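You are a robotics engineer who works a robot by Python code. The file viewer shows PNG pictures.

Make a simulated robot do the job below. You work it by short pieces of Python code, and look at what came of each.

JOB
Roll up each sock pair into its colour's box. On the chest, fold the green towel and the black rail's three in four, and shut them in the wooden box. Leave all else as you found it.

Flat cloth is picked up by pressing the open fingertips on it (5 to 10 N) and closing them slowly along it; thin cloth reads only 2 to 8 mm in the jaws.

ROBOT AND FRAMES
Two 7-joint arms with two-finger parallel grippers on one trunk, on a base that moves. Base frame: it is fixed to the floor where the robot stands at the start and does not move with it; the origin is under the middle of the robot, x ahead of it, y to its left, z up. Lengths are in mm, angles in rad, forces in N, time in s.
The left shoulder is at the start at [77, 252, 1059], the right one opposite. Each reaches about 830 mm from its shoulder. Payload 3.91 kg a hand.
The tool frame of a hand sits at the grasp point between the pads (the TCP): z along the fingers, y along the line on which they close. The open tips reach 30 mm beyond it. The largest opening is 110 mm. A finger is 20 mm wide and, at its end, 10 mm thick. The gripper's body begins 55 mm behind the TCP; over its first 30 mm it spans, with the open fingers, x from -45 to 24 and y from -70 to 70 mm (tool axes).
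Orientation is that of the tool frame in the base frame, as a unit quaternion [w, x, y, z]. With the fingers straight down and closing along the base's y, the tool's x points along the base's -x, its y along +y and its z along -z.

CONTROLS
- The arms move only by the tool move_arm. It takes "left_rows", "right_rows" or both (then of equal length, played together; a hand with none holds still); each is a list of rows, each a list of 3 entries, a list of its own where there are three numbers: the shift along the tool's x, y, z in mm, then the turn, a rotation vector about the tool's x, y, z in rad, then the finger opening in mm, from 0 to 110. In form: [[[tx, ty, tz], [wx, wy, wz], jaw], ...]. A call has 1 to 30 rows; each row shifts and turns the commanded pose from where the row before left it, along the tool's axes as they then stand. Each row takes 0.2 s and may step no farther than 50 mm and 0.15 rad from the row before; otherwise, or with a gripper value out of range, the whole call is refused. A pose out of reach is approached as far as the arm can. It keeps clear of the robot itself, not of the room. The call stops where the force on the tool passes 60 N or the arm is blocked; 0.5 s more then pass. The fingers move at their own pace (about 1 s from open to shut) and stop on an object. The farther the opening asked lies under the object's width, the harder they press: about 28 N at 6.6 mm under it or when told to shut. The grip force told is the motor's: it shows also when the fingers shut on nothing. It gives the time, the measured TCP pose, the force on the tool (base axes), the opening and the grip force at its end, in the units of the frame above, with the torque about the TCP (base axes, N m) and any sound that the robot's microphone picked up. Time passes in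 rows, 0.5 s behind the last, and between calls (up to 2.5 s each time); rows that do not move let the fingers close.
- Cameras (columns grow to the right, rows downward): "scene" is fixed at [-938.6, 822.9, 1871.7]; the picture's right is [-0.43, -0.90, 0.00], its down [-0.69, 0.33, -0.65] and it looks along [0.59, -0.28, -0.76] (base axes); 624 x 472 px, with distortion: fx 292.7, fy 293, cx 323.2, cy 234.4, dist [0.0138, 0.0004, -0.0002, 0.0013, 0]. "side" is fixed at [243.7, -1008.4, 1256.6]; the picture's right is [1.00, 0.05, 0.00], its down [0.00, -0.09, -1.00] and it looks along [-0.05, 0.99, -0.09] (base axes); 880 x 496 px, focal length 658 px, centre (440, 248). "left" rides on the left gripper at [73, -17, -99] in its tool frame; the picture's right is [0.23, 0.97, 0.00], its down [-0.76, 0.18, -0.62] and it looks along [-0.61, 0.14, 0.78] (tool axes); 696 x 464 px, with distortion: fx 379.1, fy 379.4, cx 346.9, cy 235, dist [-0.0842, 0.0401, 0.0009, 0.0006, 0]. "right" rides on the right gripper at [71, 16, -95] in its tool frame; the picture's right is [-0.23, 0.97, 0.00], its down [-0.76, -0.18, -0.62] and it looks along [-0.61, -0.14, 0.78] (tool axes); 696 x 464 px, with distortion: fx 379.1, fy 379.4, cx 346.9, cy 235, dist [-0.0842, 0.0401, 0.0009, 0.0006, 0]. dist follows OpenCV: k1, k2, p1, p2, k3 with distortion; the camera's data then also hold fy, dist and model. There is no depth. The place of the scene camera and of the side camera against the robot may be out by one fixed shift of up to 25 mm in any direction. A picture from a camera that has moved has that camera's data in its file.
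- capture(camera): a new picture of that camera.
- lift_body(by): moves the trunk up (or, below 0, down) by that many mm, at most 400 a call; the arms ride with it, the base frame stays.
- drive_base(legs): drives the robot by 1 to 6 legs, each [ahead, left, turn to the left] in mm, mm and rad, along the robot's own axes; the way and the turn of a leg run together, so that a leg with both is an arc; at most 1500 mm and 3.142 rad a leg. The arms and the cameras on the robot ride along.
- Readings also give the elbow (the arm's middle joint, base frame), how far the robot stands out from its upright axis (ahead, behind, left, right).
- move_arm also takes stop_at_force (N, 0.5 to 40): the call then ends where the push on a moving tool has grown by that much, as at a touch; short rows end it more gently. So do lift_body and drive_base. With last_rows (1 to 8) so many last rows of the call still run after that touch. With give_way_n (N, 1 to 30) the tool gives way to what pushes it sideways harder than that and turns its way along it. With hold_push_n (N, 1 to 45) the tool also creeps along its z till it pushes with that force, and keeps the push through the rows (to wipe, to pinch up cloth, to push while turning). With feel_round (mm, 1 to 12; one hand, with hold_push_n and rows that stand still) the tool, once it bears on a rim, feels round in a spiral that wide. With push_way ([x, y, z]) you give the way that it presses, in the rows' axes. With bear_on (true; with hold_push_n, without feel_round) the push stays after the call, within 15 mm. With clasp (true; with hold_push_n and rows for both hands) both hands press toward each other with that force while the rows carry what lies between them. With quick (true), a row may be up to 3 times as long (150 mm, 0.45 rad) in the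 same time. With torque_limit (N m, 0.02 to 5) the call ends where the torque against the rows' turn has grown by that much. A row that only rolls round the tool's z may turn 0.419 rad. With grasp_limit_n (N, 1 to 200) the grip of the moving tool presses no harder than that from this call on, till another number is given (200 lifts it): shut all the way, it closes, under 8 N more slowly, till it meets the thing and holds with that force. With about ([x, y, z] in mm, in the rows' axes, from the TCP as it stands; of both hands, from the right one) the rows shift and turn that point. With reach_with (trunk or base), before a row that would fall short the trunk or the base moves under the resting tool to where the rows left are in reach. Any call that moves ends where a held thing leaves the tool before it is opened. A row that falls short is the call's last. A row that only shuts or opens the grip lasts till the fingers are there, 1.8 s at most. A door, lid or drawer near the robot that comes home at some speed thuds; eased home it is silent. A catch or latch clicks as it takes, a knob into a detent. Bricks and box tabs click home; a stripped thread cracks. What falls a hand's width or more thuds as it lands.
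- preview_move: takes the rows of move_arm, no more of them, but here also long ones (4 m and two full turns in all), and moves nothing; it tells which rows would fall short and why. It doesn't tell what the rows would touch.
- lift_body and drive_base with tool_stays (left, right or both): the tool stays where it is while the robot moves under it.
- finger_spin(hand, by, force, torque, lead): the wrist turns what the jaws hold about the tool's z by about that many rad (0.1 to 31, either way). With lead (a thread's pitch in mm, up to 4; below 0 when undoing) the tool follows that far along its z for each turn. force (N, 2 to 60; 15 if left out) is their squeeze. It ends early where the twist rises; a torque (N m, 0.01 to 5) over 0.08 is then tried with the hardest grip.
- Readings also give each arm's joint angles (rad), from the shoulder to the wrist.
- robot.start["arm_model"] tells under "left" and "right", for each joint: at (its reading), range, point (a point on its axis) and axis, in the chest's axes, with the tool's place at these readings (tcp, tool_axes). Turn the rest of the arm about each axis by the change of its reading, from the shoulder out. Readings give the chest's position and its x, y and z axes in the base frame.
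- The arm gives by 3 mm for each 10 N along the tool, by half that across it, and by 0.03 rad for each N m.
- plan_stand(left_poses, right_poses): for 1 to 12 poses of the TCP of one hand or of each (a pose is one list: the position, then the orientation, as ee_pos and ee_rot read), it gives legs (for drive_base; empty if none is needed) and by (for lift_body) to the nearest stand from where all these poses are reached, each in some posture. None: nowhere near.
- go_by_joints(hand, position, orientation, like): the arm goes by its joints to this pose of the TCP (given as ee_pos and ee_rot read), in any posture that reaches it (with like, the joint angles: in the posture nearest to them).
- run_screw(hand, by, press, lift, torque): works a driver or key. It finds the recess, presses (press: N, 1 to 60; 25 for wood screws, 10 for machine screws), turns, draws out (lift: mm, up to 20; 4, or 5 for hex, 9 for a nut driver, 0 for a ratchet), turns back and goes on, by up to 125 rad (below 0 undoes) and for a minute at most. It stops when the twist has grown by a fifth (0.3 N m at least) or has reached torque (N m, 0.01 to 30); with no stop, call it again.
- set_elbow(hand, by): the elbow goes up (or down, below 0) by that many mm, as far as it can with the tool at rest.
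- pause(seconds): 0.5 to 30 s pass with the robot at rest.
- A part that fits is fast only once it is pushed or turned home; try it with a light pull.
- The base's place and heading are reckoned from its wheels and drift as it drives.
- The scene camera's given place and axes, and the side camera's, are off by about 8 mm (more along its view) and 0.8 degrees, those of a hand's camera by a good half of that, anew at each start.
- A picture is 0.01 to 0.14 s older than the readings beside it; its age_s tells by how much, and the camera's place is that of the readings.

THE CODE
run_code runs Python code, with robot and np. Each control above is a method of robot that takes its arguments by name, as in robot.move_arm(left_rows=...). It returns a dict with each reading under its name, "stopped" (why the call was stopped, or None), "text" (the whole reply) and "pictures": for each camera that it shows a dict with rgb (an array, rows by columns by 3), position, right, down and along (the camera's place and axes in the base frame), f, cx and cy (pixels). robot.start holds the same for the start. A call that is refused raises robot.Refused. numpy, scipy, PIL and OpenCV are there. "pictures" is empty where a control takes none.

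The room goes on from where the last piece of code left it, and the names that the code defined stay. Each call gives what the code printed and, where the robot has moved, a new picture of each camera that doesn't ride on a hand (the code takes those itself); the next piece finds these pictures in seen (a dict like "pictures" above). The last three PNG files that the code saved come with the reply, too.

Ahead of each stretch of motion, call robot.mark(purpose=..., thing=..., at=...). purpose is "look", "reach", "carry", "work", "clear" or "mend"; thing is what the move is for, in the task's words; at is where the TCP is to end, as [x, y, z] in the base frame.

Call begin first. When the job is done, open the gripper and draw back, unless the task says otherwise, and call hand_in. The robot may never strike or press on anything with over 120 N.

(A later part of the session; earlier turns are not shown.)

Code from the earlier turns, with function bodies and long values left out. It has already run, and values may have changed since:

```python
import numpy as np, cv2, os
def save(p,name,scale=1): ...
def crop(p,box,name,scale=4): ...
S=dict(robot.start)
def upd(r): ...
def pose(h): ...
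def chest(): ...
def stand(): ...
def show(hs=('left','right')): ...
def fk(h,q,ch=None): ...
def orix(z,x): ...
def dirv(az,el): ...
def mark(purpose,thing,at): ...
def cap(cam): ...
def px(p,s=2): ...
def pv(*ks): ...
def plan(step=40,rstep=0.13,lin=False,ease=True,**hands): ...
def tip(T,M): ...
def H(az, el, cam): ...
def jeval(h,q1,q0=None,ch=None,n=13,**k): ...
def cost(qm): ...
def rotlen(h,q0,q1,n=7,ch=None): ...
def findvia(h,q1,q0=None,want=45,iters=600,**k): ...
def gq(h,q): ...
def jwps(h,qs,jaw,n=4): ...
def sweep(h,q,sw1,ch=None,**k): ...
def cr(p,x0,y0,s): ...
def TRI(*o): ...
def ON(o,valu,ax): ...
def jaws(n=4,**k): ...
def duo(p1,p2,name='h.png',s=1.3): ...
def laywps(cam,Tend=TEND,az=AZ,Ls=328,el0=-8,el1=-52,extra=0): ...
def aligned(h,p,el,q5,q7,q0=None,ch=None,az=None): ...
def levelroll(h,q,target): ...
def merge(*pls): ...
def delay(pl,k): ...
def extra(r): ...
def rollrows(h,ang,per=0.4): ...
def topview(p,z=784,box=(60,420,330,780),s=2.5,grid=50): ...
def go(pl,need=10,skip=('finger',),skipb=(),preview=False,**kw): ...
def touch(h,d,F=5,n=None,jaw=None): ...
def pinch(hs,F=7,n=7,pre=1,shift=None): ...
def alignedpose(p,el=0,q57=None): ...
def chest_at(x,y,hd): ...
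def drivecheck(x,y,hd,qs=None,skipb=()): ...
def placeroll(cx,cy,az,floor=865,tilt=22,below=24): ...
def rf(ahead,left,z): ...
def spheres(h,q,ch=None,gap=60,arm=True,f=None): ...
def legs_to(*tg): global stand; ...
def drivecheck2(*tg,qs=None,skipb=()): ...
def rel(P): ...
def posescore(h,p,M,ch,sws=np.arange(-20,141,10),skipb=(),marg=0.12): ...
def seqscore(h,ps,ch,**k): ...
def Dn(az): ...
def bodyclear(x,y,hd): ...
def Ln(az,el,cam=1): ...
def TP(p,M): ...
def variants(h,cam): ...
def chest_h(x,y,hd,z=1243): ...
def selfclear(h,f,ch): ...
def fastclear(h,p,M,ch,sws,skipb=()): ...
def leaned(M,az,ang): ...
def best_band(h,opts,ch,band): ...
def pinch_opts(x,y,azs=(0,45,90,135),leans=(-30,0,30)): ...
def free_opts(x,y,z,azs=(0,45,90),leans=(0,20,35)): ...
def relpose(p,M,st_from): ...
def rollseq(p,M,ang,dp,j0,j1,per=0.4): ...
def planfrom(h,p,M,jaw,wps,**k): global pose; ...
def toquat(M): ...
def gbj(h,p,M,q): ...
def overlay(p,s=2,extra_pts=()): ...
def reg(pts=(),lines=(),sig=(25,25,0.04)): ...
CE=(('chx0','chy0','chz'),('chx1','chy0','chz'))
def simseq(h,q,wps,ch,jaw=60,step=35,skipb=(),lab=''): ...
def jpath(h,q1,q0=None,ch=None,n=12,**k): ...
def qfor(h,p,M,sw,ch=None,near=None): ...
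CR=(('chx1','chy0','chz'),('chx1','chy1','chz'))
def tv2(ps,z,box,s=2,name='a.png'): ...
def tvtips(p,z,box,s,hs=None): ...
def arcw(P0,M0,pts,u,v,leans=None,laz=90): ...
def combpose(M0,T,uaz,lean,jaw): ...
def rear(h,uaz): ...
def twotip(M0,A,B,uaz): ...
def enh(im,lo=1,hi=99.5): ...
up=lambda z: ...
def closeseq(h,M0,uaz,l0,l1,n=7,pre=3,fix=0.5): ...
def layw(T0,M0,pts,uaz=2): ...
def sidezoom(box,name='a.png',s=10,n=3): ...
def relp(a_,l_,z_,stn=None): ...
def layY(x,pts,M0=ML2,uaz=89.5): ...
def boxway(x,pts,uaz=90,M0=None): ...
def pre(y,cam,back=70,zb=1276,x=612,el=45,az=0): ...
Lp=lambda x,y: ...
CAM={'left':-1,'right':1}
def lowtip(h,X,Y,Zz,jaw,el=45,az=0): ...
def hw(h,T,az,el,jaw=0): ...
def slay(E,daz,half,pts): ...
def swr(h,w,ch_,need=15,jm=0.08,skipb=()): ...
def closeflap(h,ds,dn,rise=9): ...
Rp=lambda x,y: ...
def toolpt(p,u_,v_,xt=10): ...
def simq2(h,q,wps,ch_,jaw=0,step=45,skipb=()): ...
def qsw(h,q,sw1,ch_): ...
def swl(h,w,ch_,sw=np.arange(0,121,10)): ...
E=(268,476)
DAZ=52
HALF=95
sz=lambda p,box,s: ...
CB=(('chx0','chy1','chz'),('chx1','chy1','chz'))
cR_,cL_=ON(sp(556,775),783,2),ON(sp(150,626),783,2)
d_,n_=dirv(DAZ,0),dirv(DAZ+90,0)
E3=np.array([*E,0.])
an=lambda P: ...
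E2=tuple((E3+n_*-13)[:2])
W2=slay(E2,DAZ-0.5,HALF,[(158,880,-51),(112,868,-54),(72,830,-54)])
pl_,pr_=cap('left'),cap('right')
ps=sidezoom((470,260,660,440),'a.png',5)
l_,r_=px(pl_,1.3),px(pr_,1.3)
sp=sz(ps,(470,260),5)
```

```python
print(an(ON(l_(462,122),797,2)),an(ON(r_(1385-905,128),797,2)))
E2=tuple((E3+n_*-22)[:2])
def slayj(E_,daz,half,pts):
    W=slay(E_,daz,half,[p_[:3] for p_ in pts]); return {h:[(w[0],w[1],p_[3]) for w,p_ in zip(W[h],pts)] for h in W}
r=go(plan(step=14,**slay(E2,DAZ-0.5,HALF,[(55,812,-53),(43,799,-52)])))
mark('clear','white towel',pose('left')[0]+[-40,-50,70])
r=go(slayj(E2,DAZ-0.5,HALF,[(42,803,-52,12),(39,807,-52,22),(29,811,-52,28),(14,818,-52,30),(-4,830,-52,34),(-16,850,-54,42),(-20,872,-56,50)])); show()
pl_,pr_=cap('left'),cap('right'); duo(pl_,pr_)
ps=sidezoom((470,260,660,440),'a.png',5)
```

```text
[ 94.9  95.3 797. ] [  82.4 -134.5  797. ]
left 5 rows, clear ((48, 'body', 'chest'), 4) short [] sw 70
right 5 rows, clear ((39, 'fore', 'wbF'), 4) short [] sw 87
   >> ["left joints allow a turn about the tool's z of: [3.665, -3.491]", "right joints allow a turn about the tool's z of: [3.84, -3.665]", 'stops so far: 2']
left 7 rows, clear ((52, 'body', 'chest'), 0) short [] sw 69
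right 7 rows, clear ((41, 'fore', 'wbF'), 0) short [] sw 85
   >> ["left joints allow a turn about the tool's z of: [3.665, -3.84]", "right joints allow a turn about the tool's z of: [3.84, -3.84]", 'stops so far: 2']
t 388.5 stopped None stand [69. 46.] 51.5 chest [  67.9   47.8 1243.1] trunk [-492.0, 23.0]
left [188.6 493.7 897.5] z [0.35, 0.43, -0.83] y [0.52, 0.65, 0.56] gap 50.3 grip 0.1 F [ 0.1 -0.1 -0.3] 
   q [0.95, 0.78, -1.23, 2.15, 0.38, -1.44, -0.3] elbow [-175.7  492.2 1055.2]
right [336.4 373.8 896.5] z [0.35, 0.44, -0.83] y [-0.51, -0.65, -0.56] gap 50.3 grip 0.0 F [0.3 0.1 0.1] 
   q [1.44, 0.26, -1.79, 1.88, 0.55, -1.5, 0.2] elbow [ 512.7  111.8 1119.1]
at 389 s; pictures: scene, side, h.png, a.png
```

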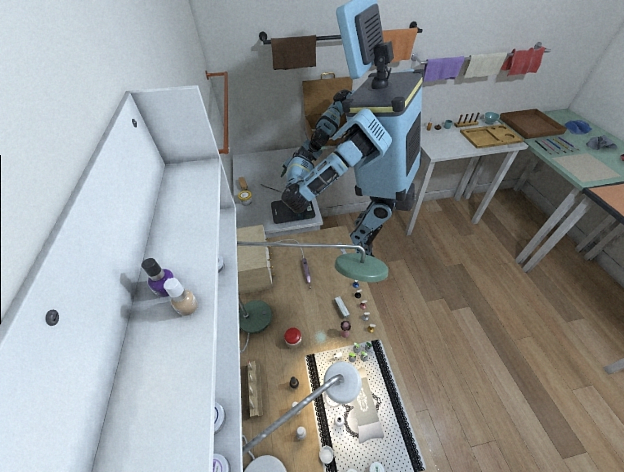

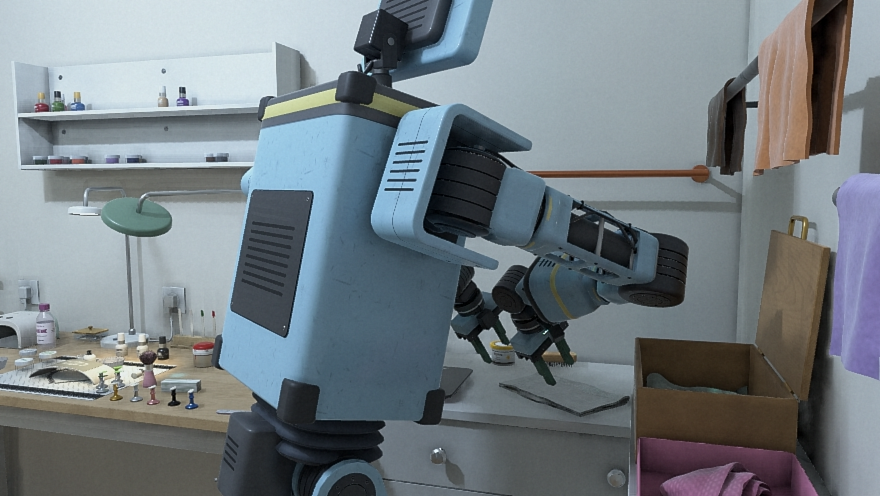

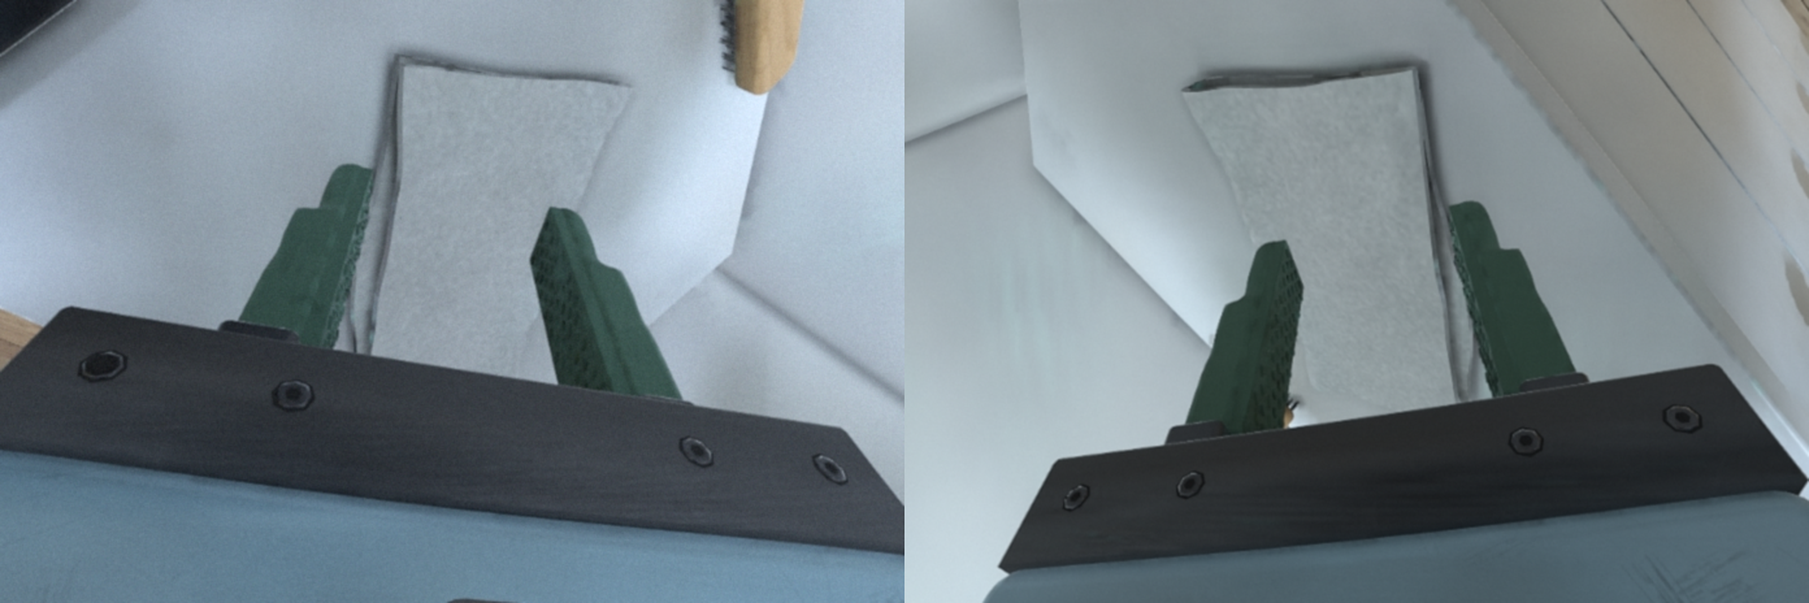

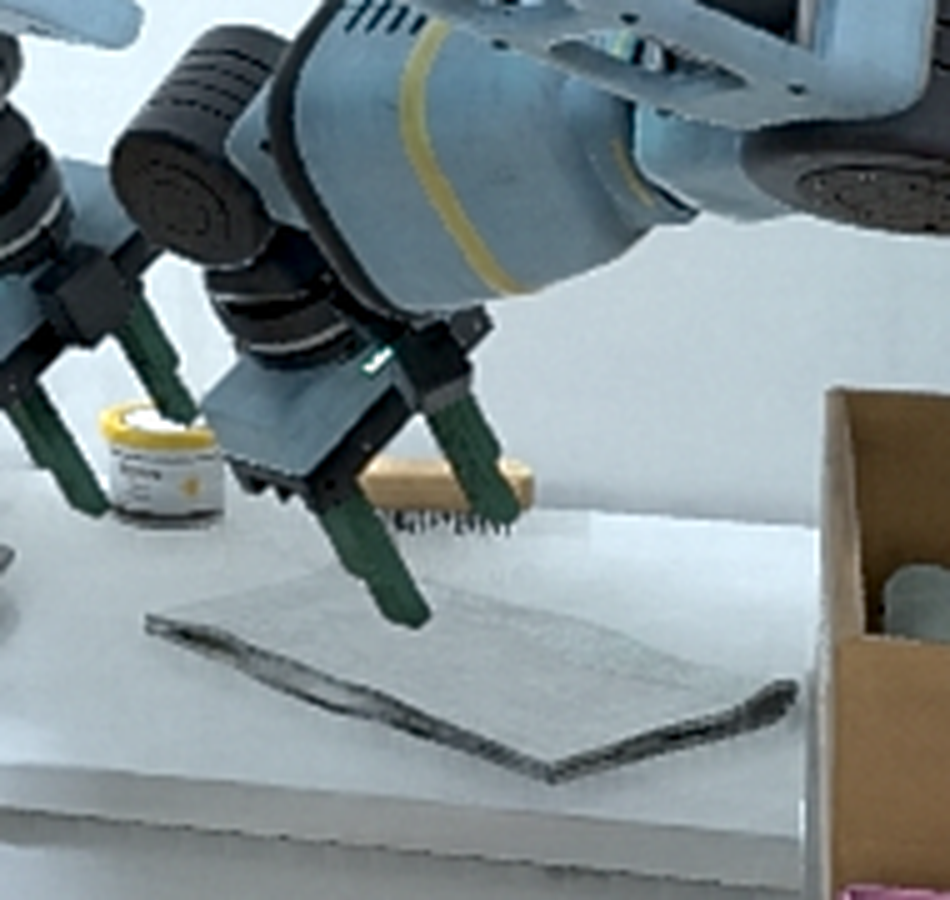

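```python
l_,r_=px(pl_,1.3),px(pr_,1.3)
cs=[ON(l_(402,65),790,2),ON(l_(630,87),793,2),ON(r_(1410-905,71),790,2),ON(r_(1183-905,92),793,2)]
print([an(c) for c in cs]); Cn=np.mean(cs,0); print(Cn,an(Cn))
ax=(cs[0]+cs[1]-cs[2]-cs[3])/2; AZ=np.degrees(np.arctan2(ax[1],ax[0])); print(AZ,np.linalg.norm(ax))
M0=Dn(AZ+90); UAZ=AZ-180; uu=dirv(UAZ,0)
hd=np.degrees(stand()[2]); D_st=(115,-130,-4)
wR=[(relp(440,-40,1000),H(hd+5,-55,1),56),(relp(410,-130,1062),H(hd+10,-50,1),62)]
wL=[(np.array([255,515,905.]),orix(dirv(60,-75),dirv(185,0)),62),(np.r_[Cn[:2],868],M0,70)]
qR=simseq('right',S['right_joint angles'],wR,chest(),50,lab='wait')
q=simseq('left',S['left_joint angles'],wL,chest(),50,lab='hover')
q=simseq('left',q,[(np.r_[Cn[:2],820],M0,70)],chest(),70,lab='down')
def lay2(P0,M0,uaz,pts): return [(tip(np.r_[(P0+dirv(uaz,0)*a_)[:2],z_],leaned(M0,uaz,l_)),leaned(M0,uaz,l_),0) for a_,z_,l_ in pts]
P0=Cn-uu*100-d_*25
q=simseq('left',q,lay2(P0,M0,UAZ,[(110,840,0),(160,902,8)]),chest(),0,lab='lift')
q=simseq('left',q,lay2(P0,M0,UAZ,[(150,885,16),(120,863,28),(72,830,34),(25,806,36),(0,798,36)]),chest(),0,lab='lay'); print(P0)
qR2=sweep('right',qR,61)
print(drivecheck2(D_st,qs={'right':qR2}),drivecheck2(D_st,qs={'right':qR}),bodyclear(*D_st))
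```

```text
[array([  5.6,  90.9, 790. ]), array([154. ,  89.7, 793. ]), array([   6. , -146.9,  790. ]), array([ 160.9, -147.1,  793. ])]
[340.6 522.9 791.5] [ 81.6 -28.4 791.5]
142.88594591878723 237.28847001723915
    wait right 8 clear ((-6, 'upper', 'orange'), 7) self 74 short [] jm 0.11 minq4 1.92 sw [86, 89, 90] [1.7, 0.8, -1.6, 2.4, 0.8, -1.5, -0.1]
    hover left 14 clear ((116, 'body', 'scale'), 0) self 45 short [] jm 0.24 minq4 1.09 sw [68, 51, 38] [1.1, 0.1, -0.8, 1.1, 0.6, -1.7, 0.7]
    down left 2 clear ((94, 'body', 'chest'), 1) self 40 short [] jm 0.36 minq4 0.96 sw [38, 38, 38] [1.1, 0.0, -0.8, 1.0, 0.6, -1.6, 0.6]
    lift left 5 clear ((111, 'body', 'chest'), 0) self 40 short [] jm 0.19 minq4 1.08 sw [38, 36, 33] [1.1, 0.0, -0.7, 1.3, 0.7, -1.8, 0.8]
    lay left 8 clear ((40, 'body', 'jar'), 7) self 43 short [] jm 0.24 minq4 1.21 sw [31, 29, 32] [0.8, 0.4, -0.4, 1.2, 1.1, -1.5, 0.2]
[245.5 563.5 791.5]
  sweep 90 -> 61 ((-6, 'upper', 'orange'), 90) [1.14, 0.65, -1.01, 2.4, 0.6, -1.79, -0.44] dz -137
{'left': ((-18, 'cam', 'wbF'), 0, 15), 'right': ((46, 'finger', 'wbF'), 0, 3)}
{'left': ((-18, 'cam', 'wbF'), 0, 15), 'right': ((-17, 'upper', 'orange'), 0, 0)}
-18 -18 (106, 'leg', 'wtab')
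at 389 s; pictures: none, as the robot has not moved
```

```python
wR=[(relp(455,10,975),H(hd+3,-55,1),56),(relp(430,-70,1065),H(hd+10,-50,1),62)]
qR=simseq('right',S['right_joint angles'],wR,chest(),50,lab='wait'); qR2=sweep('right',qR,64)
dz=fk('right',qR2)['E'][2]-fk('right',qR)['E'][2]
mark('reach','white towel',np.r_[Cn[:2],868])
r=go(plan(step=35,left=wL,right=wR),need=15)
r=extra(upd(robot.set_elbow(hand='right',by=float(dz)))); show()
pl_=cap('left'); save(tvtips(pl_,790,(180,500,380,680),3),'t.png'); save(pl_,'h.png',1.3)
```

```text
wait right 8 clear ((39, 'upper', 'lid'), 7) self 69 short [] jm 0.26 minq4 1.86 sw [85, 87, 89] [1.7, 0.6, -1.6, 2.3, 0.8, -1.5, -0.0]
  sweep 89 -> 64 ((39, 'upper', 'lid'), 87) [1.3, 0.48, -1.17, 2.25, 0.6, -1.79, -0.34] dz -114
left 14 rows, clear ((116, 'body', 'scale'), 0) short [] sw 38
right 14 rows, clear ((39, 'upper', 'lid'), 13) short [] sw 89
   >> ["left joints allow a turn about the tool's z of: [3.84, -2.618]", "right joints allow a turn about the tool's z of: [3.84, -3.84]", 'stops so far: 2']
   >> ['stops so far: 2']
t 393.0 stopped None stand [69. 46.] 51.5 chest [  67.9   47.9 1243. ] trunk [-492.0, 23.0]
left [341.  522.4 866.8] z [-0.0, -0.0, -1.0] y [-0.79, 0.61, 0.0] gap 70.6 grip 0.0 F [ 0.1  0.  -0.2] 
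   q [1.08, 0.06, -0.79, 1.08, 0.61, -1.72, 0.66] elbow [  47.5  429.1 1038. ]
right [ 392.   339.2 1065.2] z [0.3, 0.56, -0.77] y [-0.37, -0.67, -0.64] gap 62.0 grip 0.0 F [ 0.6 -0.2  0.2] 
   q [1.32, 0.5, -1.19, 2.25, 0.62, -1.78, -0.32] elbow [ 555.2   42.  1110.1]
at 393 s; pictures: scene, side, t.png, h.png
```

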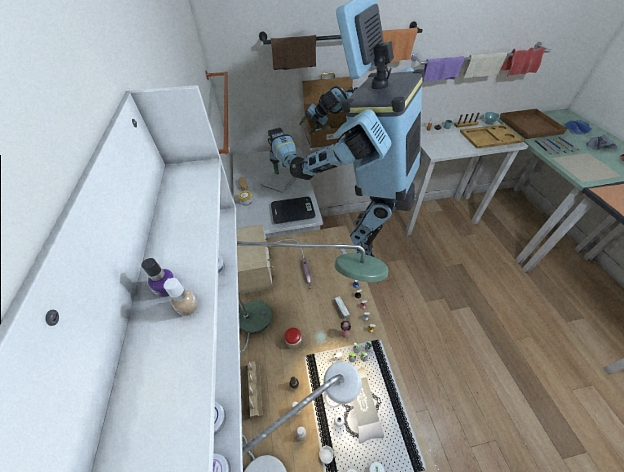

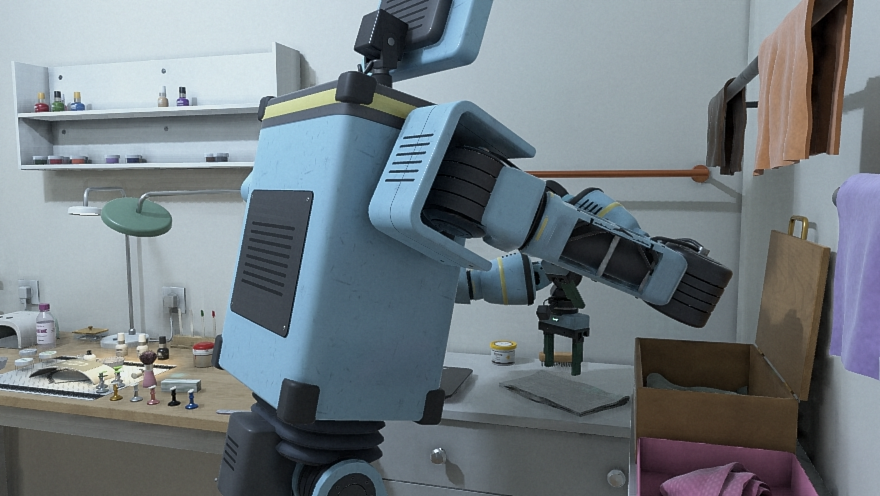

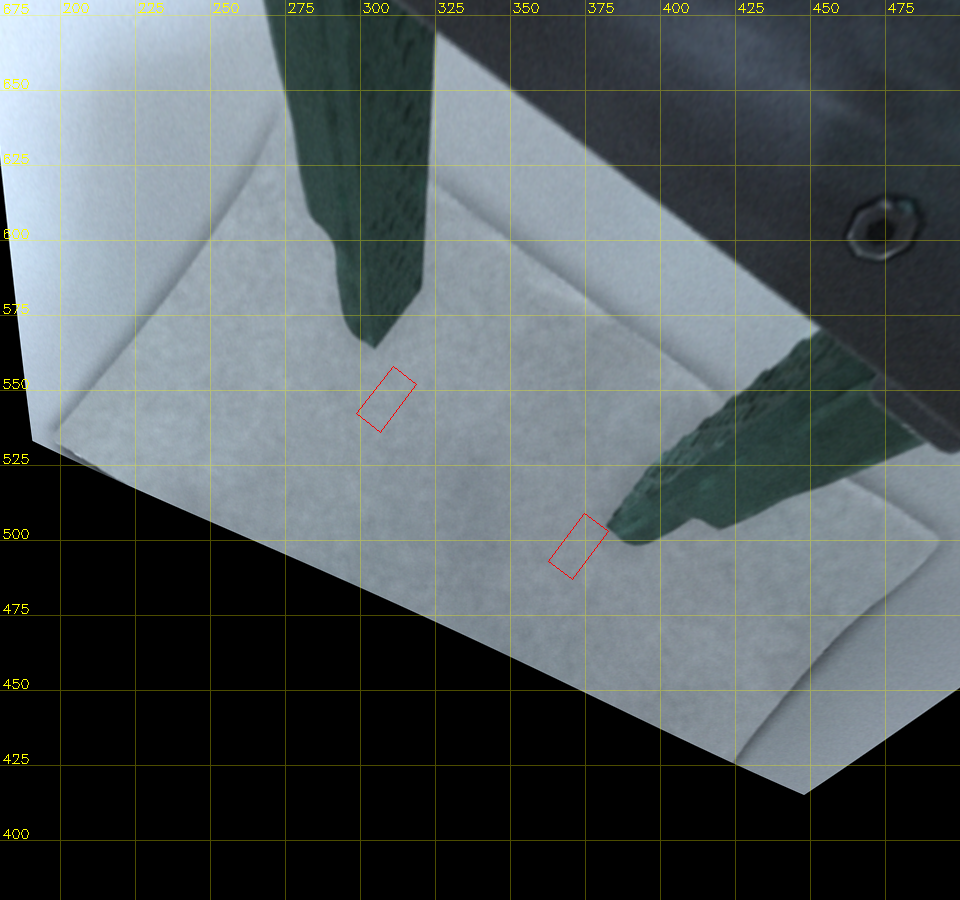

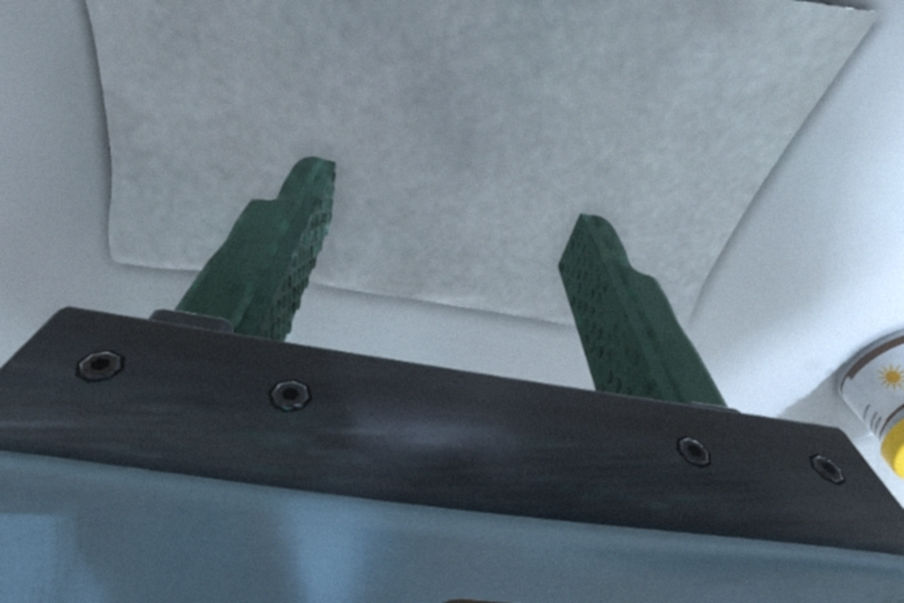

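```python
Cn=np.array([343.,520.5,790])
r=go(plan(step=20,left=[(np.r_[Cn[:2],826],M0,70)]))
mark('work','white towel',np.r_[Cn[:2],930])
r=pinch(['left'],F=7,n=7,pre=3); show(['left'])
pl_=cap('left'); save(pl_,'h.png',1.3); ps=sidezoom((470,260,660,440),'a.png',5)
```

```text
left 3 rows, clear ((100, 'body', 'chest'), 2) short [] sw 37
   >> ["left joints allow a turn about the tool's z of: [3.84, -2.618]", 'stops so far: 2']
   >> ["left joints allow a turn about the tool's z of: [3.84, -2.618]", 'stops so far: 2']
t 397.9 stopped None stand [69. 46.] 51.5 chest [  67.5   47.4 1243. ] trunk [-492.0, 23.0]
left [343.6 521.1 820. ] z [0.0, 0.01, -1.0] y [-0.8, 0.6, 0.0] gap 9.4 grip 27.8 F [-1.6  0.7  8. ] 
   q [1.05, 0.03, -0.81, 0.96, 0.57, -1.58, 0.63] elbow [  52.8  416.  1029. ]
at 399 s; pictures: scene, side, h.png, a.png
```

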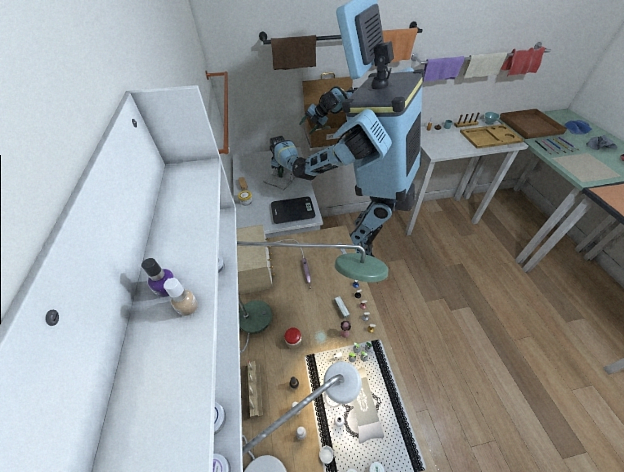

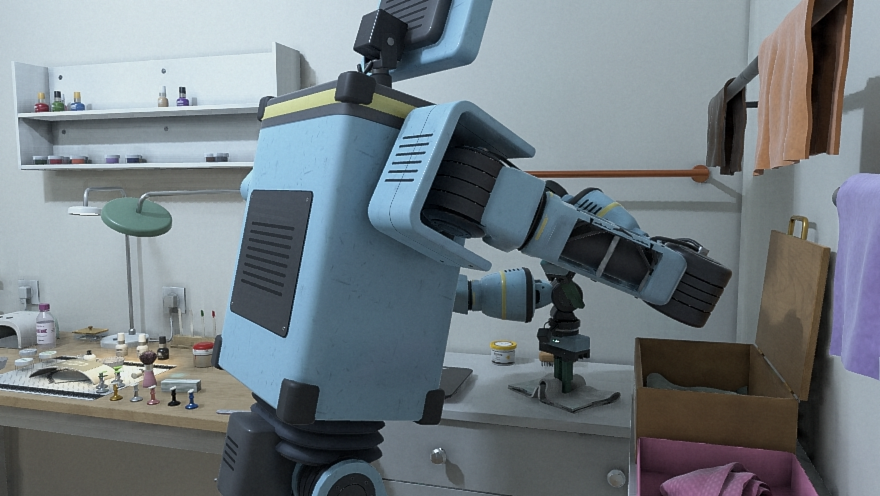

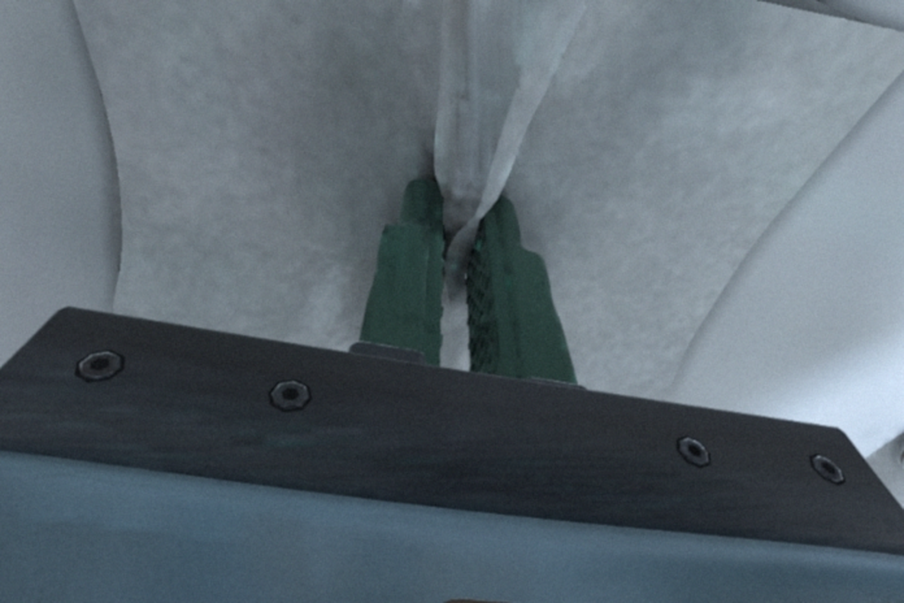

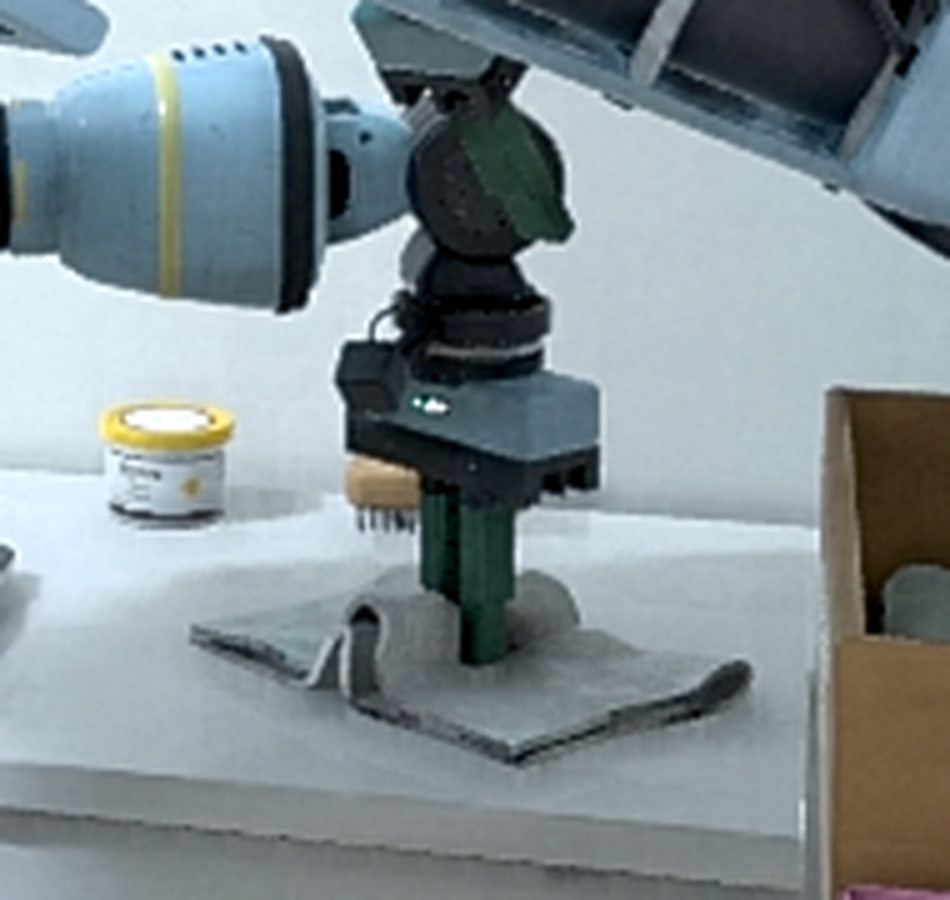

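```python
P0=Cn-uu*100-d_*25
r=go(plan(step=22,left=lay2(P0,M0,UAZ,[(104,835,0),(125,885,3),(160,902,8)]))); show(['left'])
pl_=cap('left'); save(pl_,'h.png',1.3); ps=sidezoom((470,260,660,440),'a.png',5)
```

```text
left 8 rows, clear ((103, 'body', 'chest'), 0) short [] sw 31
   >> ["left joints allow a turn about the tool's z of: [4.014, -2.269]", 'stops so far: 2']
   off left [-0.3  0.4 -3.4] 0.008
t 400.7 stopped None stand [69. 46.] 51.5 chest [  68.   48. 1243.] trunk [-491.0, 23.0]
left [371.8 467.5 928.3] z [0.11, -0.09, -0.99] y [-0.79, 0.59, -0.15] gap 9.0 grip 28.1 F [ 0.  -0.1 -0.8] 
   q [1.07, 0.0, -0.7, 1.27, 0.65, -1.83, 0.78] elbow [  60.4  414.7 1033.9]
at 402 s; pictures: scene, side, h.png, a.png
```

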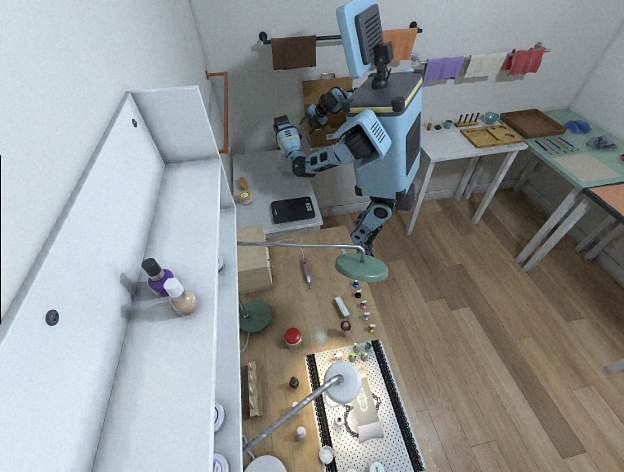

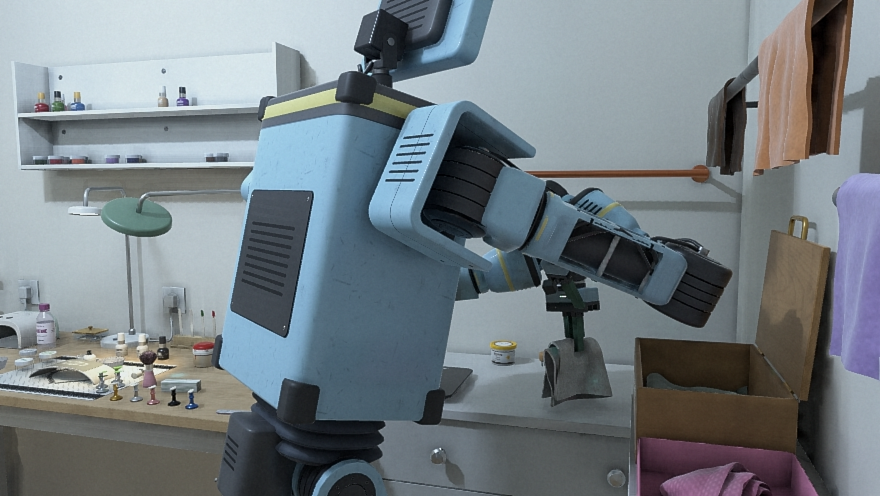

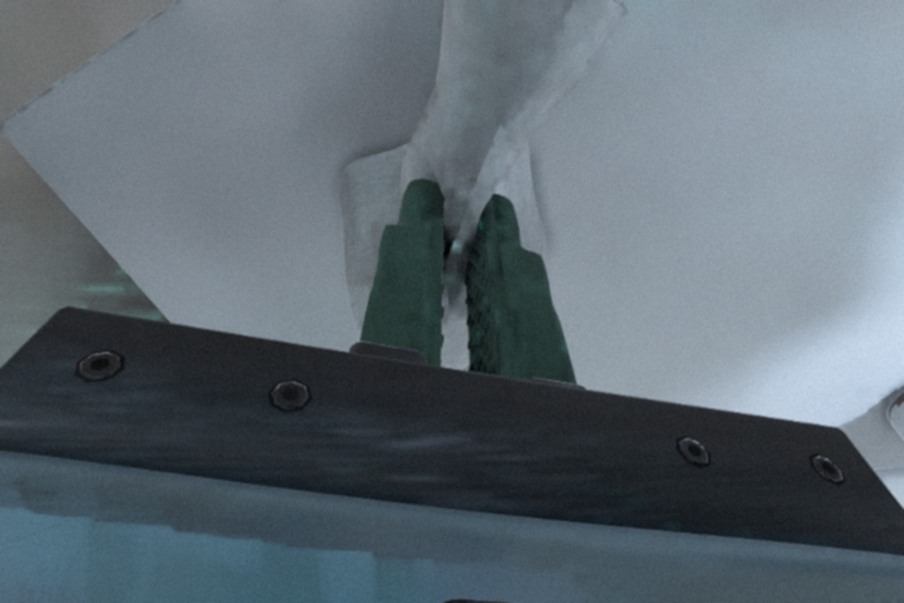

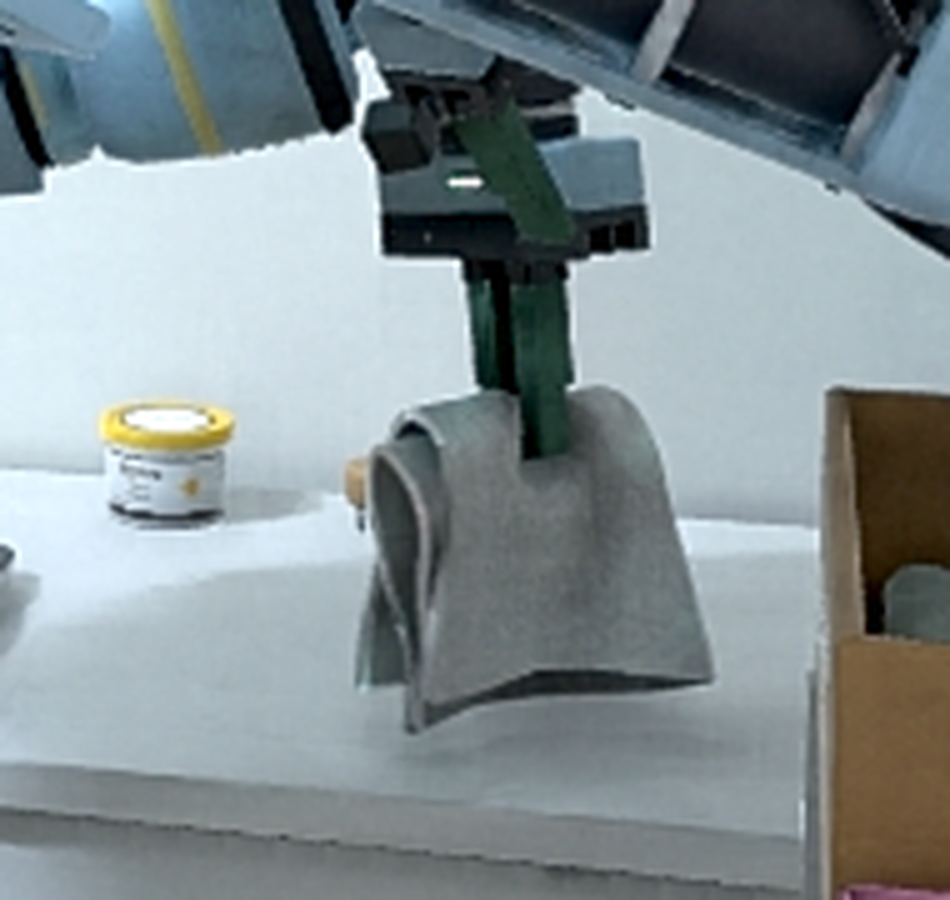

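```python
r=go(plan(step=20,left=lay2(P0,M0,UAZ,[(142,879,20),(100,856,30),(55,828,35),(15,805,36),(-10,798,36)])))
def release(h,uaz,lift=0):
    p,M=pose(h); z_=M[:,2]
    return [(p+[0,0,3],M,22),(p-z_*6+[0,0,7],M,34),(p-z_*18+[0,0,11],M,42),(p-z_*36+[0,0,16],M,50),(p-z_*52+[0,0,22+lift],M,50)]
mark('clear','white towel',release('left',UAZ)[-1][0])
r=go({'left':release('left',UAZ)}); show(['left'])
pl_=cap('left'); save(tvtips(pl_,797,(160,420,420,680),3),'t.png'); save(pl_,'h.png',1.3); ps=sidezoom((470,260,660,440),'a.png',5)
```

```text
left 12 rows, clear ((36, 'body', 'jar'), 11) short [] sw 30
   >> ["left joints allow a turn about the tool's z of: [3.142, -3.316]", 'stops so far: 2']
left 5 rows, clear ((37, 'body', 'jar'), 0) short [] sw 30
   >> ["left joints allow a turn about the tool's z of: [3.316, -2.967]", 'stops so far: 2']
t 407.0 stopped None stand [69. 46.] 51.5 chest [  68.    47.8 1243. ] trunk [-491.0, 23.0]
left [201.5 595.7 886.1] z [0.46, -0.35, -0.81] y [-0.65, 0.49, -0.58] gap 50.3 grip 0.2 F [-0.2 -0.1 -0.7] 
   q [0.78, 0.42, -0.27, 1.35, 1.12, -1.66, 0.29] elbow [-100.9  445.1  993. ]
at 407 s; pictures: scene, side, t.png, h.png, a.png
```

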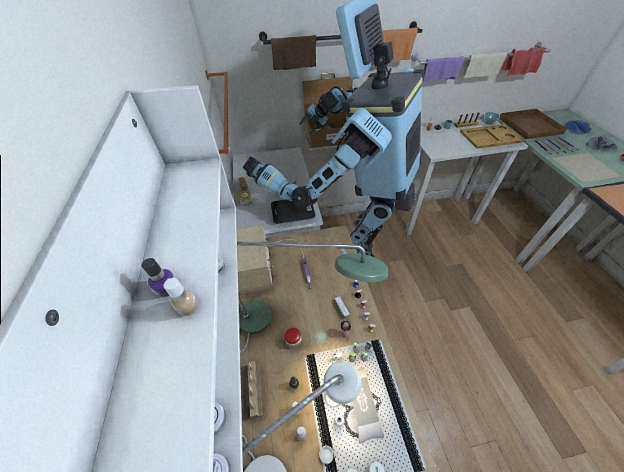

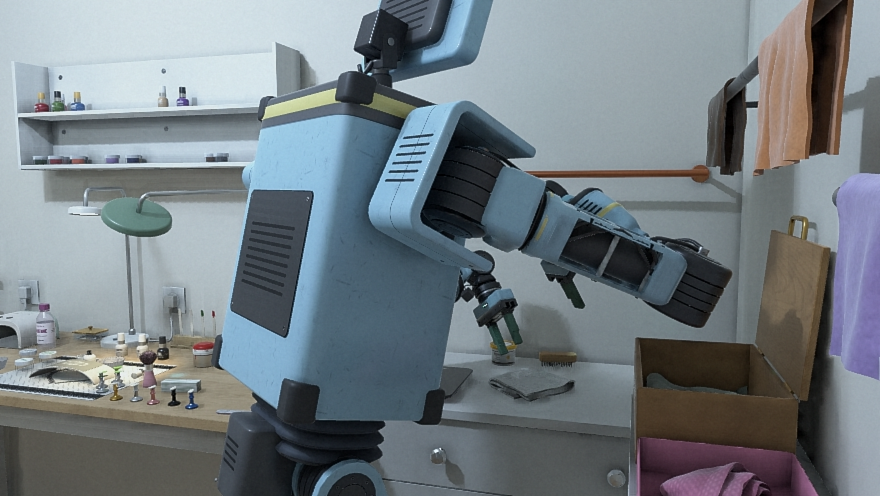

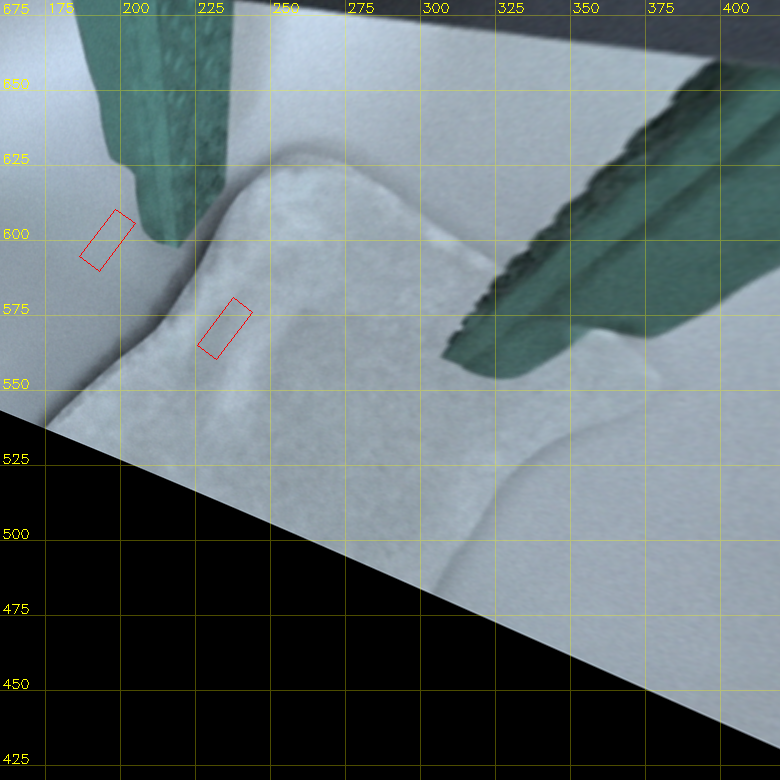

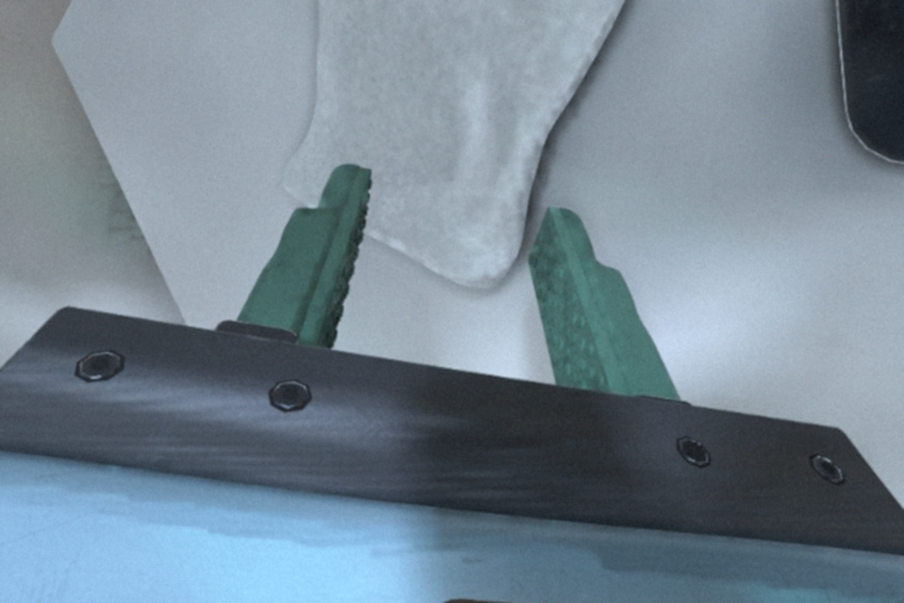

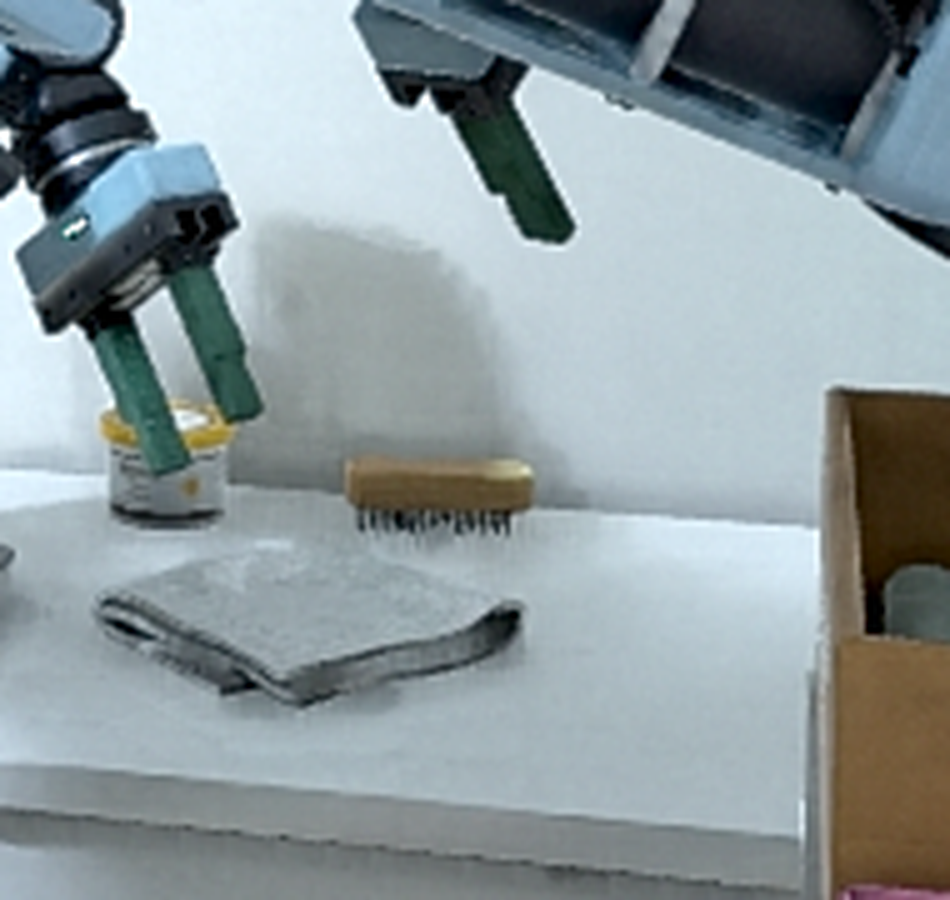

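```python
pr_=cap('right'); save(enh(pr_['rgb']),'h.png',1.5)
ps=sidezoom((480,360,590,410),'a.png',12,n=6)
pc=cap('scene'); crop(pc,(230,150,330,230),'c.png',8)
```

```text
at 407 s; pictures: h.png, a.png, c.png
```

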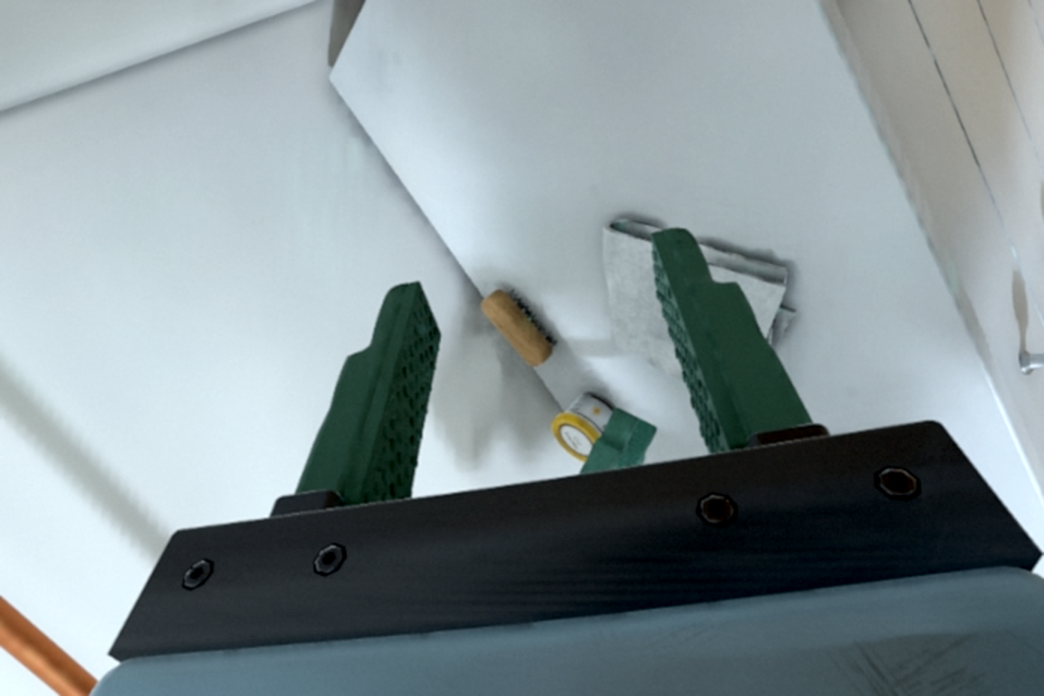

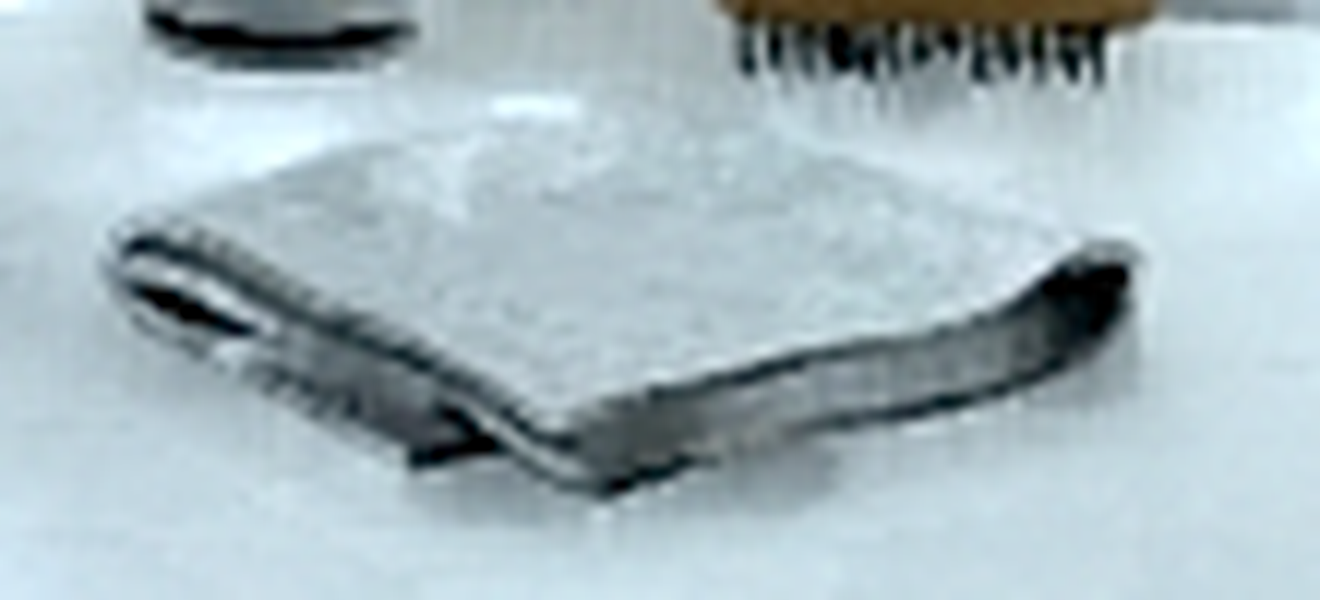

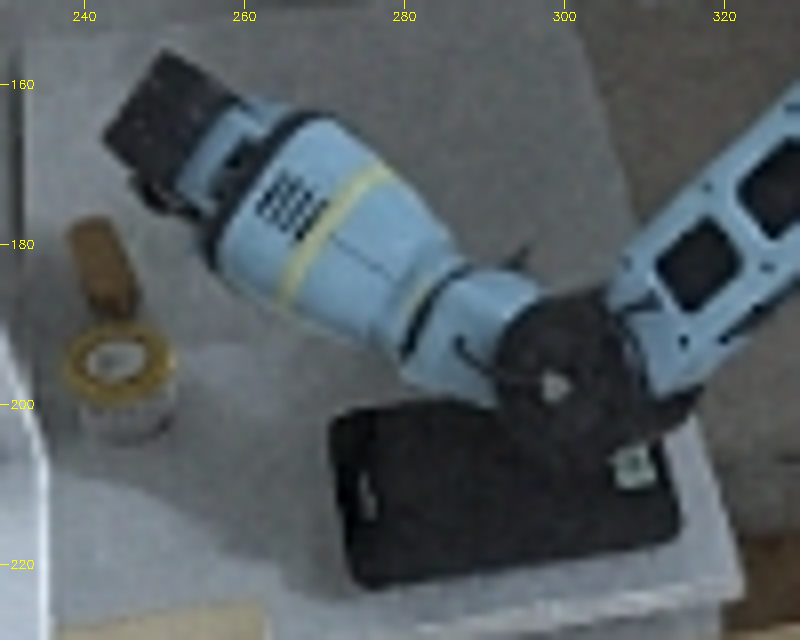

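```python
r_=px(pr_,1.5); sp=sz(ps,(480,360),12); l_=px(pl_,1.3)
vv_=dirv(UAZ+90,0)
ud=lambda P:np.round([(np.array(P)-P0)@uu,(np.array(P)-P0)@vv_,P[2]],1)
for nm,a_,b_ in (('top',(785,285),(560,432)),('second',(787,267),(600,490)),('low',(797,313),(410,460)),('far top',(605,226),(1125,250))):
    t=TRI(r_(*a_),sp(*b_)); print(nm,ud(t[0]),t[1])
print('spine near end',ud(ON(sp(102,258),798,2)))
print('spine',[ud(ON(l_(*q_),797,2)) for q_ in((622,5),(580,85),(548,140),(532,200),(515,265),(485,288))])
print('free edge',[ud(ON(l_(*q_),797,2)) for q_ in((318,5),(315,100),(285,180))])
```

```text
top [ 80.1 -73.9 795.8] [0.1 0.1]
second [ 87.4 -70.3 786. ] [0.7 0.7]
low [ 51.6 -84.2 785.3] [0.3 0.3]
far top [ 86.1  70.  803.6] [1.8 1.8]
spine near end [-43.4 -75.6 798. ]
spine [array([-43.5, -61.4, 797. ]), array([-39.5, -34.6, 797. ]), array([-35.1, -12.4, 797. ]), array([-37.2,  12.3, 797. ]), array([-40. ,  43.1, 797. ]), array([-30.1,  62.1, 797. ])]
free edge [array([ 92.1, -27.1, 797. ]), array([ 89.5,  15.8, 797. ]), array([109.5,  69. , 797. ])]
at 407 s; pictures: none, as the robot has not moved
```

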